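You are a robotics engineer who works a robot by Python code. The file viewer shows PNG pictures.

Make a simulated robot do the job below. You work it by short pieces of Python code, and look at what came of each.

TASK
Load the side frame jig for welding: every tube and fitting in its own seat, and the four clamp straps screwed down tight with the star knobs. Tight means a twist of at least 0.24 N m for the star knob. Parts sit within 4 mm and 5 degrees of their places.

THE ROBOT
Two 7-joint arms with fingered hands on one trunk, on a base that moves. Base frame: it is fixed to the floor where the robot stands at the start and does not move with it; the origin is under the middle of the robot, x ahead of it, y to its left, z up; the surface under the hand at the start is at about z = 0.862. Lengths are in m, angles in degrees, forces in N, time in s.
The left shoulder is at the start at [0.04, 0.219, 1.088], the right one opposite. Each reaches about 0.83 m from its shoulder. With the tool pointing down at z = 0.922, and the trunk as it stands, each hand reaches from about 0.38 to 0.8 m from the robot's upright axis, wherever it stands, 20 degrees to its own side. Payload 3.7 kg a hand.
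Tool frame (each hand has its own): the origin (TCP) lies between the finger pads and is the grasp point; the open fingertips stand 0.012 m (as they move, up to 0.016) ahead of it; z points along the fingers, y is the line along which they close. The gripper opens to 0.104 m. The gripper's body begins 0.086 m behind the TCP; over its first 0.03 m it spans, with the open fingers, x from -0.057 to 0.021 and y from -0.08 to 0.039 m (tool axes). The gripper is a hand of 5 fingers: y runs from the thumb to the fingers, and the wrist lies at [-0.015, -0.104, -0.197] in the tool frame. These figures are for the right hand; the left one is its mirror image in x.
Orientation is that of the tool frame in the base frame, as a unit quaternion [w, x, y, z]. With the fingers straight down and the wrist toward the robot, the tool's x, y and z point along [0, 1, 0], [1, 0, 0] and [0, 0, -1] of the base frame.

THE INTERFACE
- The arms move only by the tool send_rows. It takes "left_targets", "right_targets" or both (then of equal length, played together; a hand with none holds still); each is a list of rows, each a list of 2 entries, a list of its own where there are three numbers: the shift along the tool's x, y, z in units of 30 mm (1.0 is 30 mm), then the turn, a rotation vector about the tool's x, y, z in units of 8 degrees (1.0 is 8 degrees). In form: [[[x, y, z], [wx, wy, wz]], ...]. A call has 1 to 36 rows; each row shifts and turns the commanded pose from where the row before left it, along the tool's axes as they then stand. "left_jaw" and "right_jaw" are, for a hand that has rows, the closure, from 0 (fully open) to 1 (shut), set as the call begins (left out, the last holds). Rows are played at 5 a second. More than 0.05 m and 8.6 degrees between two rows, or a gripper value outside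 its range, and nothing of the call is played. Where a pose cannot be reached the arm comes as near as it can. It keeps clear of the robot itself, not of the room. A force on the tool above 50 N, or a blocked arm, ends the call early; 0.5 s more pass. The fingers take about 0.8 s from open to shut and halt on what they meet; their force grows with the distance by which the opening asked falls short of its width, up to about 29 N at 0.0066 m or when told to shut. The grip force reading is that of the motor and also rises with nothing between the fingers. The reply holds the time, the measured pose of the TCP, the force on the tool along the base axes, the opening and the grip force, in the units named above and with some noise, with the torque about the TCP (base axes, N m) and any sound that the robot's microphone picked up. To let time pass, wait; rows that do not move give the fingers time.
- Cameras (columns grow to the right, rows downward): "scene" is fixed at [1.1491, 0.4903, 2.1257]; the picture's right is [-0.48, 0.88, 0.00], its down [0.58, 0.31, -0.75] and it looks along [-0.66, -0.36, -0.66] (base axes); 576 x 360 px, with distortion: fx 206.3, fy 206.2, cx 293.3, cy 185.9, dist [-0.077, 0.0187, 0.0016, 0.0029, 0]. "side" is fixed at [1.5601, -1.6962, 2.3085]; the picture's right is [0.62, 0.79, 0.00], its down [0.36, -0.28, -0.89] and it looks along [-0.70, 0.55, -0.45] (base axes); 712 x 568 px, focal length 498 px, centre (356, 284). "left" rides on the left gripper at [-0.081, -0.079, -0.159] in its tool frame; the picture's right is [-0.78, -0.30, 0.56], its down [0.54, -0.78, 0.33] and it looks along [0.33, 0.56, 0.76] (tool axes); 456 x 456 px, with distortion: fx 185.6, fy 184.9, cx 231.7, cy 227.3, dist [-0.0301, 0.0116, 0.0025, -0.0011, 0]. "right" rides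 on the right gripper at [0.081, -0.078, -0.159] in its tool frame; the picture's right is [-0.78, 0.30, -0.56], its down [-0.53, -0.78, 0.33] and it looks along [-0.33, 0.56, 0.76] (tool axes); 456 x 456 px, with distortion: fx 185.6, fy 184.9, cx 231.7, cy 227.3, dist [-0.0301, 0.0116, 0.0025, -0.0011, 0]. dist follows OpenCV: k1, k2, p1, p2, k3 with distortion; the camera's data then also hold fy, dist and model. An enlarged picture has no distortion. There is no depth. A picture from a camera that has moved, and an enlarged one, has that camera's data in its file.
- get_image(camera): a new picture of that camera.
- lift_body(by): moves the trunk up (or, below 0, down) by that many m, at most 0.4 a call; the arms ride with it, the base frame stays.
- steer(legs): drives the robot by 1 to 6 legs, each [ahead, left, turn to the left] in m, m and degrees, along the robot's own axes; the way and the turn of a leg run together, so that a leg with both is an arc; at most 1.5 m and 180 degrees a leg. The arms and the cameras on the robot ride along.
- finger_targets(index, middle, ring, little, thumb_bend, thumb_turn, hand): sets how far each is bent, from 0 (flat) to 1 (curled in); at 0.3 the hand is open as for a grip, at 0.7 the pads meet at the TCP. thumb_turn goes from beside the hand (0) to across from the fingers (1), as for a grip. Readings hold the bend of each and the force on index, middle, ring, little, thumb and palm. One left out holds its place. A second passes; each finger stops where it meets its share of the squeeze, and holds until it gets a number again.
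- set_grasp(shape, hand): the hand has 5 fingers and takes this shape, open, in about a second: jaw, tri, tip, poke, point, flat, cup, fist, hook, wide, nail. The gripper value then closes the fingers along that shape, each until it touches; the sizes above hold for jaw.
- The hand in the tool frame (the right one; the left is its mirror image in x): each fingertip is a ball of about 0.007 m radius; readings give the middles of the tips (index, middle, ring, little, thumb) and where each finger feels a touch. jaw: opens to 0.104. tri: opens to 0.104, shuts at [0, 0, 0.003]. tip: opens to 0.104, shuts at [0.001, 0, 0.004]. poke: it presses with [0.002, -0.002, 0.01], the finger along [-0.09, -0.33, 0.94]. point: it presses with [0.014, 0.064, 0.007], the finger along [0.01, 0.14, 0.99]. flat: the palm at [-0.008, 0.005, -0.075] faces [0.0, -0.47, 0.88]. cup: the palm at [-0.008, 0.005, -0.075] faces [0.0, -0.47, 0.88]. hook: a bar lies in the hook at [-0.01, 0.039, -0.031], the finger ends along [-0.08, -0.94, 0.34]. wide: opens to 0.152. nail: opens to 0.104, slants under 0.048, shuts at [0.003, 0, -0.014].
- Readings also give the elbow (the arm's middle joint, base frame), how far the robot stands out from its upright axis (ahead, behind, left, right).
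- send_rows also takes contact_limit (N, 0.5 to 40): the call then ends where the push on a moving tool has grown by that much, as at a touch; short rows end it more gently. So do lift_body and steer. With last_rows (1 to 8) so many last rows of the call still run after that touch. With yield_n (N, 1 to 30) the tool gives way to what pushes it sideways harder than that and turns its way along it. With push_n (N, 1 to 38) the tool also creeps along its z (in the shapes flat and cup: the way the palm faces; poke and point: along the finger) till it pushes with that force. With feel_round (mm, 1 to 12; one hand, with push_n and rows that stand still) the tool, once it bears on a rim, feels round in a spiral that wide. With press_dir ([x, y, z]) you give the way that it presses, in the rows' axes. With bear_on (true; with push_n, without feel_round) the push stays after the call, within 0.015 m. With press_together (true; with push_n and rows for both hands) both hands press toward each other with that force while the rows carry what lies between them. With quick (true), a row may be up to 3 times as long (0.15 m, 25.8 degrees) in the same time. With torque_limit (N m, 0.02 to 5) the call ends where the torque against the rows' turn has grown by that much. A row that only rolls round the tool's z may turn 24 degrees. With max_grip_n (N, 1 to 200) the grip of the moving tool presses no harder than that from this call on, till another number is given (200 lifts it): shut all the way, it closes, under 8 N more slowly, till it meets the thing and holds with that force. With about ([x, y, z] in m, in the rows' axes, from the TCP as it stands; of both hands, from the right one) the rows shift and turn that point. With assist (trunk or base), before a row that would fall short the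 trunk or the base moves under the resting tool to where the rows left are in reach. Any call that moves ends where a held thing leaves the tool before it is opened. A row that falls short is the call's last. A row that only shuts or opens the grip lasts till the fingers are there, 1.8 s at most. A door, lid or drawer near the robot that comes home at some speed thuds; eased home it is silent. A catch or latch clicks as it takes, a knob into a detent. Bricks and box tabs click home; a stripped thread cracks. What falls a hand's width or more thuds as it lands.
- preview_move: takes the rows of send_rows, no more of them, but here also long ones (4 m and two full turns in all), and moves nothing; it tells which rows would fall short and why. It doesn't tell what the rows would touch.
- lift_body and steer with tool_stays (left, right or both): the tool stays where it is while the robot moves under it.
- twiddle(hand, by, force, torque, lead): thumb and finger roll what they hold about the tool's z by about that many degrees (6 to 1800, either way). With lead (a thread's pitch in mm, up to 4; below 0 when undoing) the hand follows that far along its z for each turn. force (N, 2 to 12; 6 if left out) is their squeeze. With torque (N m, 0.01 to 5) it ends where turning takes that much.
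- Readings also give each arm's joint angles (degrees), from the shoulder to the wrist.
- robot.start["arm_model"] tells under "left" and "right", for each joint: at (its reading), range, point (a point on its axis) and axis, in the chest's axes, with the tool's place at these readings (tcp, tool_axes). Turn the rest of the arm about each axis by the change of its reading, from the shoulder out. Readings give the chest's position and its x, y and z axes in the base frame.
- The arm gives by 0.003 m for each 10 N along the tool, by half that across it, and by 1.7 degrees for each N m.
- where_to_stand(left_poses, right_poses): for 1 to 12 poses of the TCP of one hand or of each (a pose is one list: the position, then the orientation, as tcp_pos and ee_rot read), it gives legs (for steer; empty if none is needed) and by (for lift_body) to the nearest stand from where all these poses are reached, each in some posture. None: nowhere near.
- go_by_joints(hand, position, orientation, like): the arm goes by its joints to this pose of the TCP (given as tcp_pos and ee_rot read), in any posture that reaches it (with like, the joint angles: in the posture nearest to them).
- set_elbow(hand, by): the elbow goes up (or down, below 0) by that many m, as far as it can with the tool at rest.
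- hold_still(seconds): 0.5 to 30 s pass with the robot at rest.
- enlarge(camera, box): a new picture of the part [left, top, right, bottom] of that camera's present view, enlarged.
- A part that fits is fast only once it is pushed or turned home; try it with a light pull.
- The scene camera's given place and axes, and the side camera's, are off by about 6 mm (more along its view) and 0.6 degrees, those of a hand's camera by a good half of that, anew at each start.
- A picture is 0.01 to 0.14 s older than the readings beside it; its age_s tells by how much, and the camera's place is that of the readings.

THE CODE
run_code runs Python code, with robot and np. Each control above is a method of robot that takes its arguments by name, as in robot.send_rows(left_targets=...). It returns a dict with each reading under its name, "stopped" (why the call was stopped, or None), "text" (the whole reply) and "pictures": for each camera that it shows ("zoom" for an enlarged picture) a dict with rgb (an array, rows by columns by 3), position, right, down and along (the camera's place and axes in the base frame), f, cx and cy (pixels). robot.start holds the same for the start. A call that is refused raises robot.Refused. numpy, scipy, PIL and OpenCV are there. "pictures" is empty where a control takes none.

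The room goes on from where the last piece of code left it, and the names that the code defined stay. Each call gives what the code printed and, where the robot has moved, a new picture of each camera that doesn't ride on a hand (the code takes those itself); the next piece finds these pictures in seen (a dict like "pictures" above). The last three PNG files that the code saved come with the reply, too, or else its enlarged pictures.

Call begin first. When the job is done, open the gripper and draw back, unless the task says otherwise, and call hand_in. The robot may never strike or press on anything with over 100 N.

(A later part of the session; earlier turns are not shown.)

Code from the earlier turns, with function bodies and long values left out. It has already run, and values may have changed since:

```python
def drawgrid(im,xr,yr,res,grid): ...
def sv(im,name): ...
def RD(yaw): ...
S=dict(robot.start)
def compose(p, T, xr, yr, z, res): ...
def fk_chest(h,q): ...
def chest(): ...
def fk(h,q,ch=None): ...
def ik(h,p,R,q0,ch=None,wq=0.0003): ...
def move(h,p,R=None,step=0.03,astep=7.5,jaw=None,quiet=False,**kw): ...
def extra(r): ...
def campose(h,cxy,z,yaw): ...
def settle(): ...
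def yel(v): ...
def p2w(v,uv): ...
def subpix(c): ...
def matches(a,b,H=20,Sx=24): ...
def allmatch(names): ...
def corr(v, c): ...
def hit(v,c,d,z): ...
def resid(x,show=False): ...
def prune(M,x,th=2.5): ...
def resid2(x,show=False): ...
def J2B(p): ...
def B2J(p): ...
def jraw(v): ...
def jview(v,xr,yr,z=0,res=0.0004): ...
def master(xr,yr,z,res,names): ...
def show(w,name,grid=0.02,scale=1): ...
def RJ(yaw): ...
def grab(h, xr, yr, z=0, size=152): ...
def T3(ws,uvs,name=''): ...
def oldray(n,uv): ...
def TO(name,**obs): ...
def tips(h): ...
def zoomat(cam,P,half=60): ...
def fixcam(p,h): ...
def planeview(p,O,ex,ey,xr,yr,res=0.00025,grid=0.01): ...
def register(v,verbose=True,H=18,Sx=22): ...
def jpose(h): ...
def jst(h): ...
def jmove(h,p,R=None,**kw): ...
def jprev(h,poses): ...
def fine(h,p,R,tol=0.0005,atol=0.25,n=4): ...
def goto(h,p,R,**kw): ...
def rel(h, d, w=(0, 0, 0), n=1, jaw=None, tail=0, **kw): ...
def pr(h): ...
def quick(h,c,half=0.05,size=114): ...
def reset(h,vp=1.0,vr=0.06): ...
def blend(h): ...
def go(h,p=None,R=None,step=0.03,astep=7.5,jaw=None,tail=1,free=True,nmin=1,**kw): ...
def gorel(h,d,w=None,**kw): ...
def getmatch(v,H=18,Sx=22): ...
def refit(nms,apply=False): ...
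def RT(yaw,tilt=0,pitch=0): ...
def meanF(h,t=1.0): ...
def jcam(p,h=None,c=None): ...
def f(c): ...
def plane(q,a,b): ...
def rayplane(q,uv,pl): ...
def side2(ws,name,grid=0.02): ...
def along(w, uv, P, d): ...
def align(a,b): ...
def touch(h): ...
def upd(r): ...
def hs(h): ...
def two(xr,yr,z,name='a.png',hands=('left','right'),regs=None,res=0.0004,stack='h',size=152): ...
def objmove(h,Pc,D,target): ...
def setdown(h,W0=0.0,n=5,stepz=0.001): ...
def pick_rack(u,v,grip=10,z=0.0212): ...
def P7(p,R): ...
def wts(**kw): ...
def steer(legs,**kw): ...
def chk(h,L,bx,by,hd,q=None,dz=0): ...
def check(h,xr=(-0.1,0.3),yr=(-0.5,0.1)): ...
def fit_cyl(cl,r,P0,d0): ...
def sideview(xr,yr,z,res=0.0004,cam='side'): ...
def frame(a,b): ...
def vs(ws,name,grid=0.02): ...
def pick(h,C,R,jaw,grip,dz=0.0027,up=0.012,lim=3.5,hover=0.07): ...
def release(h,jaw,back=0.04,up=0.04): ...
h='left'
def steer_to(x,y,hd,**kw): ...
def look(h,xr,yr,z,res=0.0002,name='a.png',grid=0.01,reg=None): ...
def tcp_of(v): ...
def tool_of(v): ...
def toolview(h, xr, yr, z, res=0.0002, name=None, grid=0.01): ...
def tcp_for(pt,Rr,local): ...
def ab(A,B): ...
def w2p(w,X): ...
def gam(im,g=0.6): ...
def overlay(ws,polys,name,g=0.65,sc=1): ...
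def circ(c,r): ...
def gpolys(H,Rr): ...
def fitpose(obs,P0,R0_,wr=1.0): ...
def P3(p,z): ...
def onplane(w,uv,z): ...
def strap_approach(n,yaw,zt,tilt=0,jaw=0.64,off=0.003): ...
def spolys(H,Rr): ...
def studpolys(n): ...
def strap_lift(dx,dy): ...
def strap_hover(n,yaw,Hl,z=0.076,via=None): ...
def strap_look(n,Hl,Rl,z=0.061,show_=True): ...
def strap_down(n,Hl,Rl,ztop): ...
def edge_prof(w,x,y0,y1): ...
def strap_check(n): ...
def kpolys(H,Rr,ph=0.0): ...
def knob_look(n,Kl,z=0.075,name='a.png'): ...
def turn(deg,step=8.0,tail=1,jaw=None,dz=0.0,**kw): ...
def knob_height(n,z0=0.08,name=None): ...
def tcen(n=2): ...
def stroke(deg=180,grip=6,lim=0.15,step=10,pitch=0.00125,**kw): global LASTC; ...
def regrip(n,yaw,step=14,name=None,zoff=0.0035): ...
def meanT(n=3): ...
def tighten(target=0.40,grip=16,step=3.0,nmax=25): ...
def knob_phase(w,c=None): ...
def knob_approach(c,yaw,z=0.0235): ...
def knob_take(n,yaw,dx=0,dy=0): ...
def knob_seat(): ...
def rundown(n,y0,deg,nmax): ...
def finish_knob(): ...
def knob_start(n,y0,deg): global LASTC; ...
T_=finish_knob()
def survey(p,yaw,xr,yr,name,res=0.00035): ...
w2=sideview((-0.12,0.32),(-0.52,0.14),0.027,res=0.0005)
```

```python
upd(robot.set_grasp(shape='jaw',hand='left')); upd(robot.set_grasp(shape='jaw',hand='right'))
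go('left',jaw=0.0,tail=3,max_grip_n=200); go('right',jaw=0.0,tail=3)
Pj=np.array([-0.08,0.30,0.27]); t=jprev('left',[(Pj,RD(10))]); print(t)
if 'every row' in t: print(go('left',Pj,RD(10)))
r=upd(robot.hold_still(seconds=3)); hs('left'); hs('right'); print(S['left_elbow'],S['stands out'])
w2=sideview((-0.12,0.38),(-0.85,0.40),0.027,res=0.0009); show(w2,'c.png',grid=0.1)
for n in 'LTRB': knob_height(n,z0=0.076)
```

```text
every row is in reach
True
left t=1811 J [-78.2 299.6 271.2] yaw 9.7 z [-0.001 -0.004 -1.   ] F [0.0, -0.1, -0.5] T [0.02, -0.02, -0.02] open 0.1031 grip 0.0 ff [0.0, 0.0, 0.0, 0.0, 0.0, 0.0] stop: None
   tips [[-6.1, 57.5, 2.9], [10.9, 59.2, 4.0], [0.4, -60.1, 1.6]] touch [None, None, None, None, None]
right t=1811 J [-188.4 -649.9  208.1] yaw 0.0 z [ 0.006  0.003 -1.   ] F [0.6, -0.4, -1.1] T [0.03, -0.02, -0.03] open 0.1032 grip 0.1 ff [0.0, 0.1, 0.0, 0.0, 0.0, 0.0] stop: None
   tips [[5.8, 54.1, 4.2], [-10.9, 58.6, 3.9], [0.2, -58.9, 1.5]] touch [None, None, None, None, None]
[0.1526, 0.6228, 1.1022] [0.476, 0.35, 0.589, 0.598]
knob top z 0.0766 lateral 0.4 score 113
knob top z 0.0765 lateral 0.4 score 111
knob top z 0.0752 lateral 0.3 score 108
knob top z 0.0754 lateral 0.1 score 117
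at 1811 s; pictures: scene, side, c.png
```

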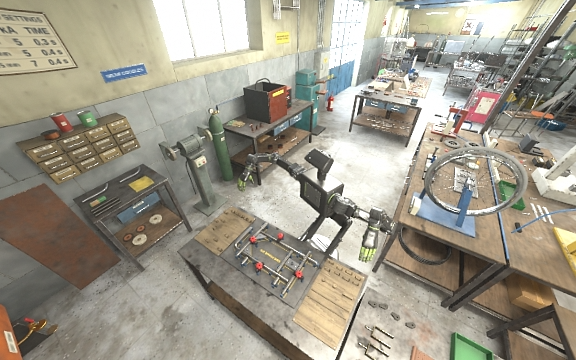

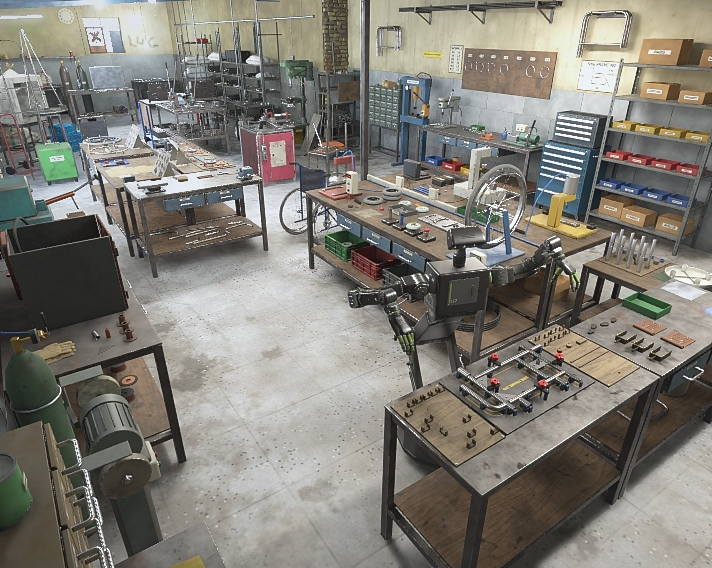

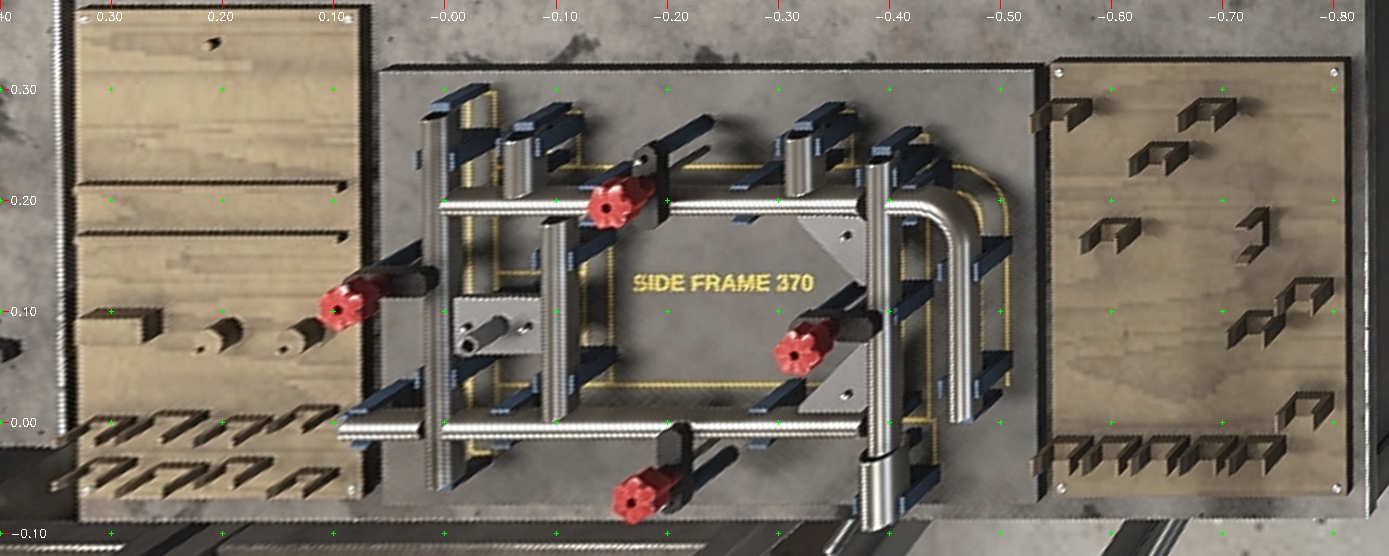

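Request:
hand_in()

```text
Handed in.
```

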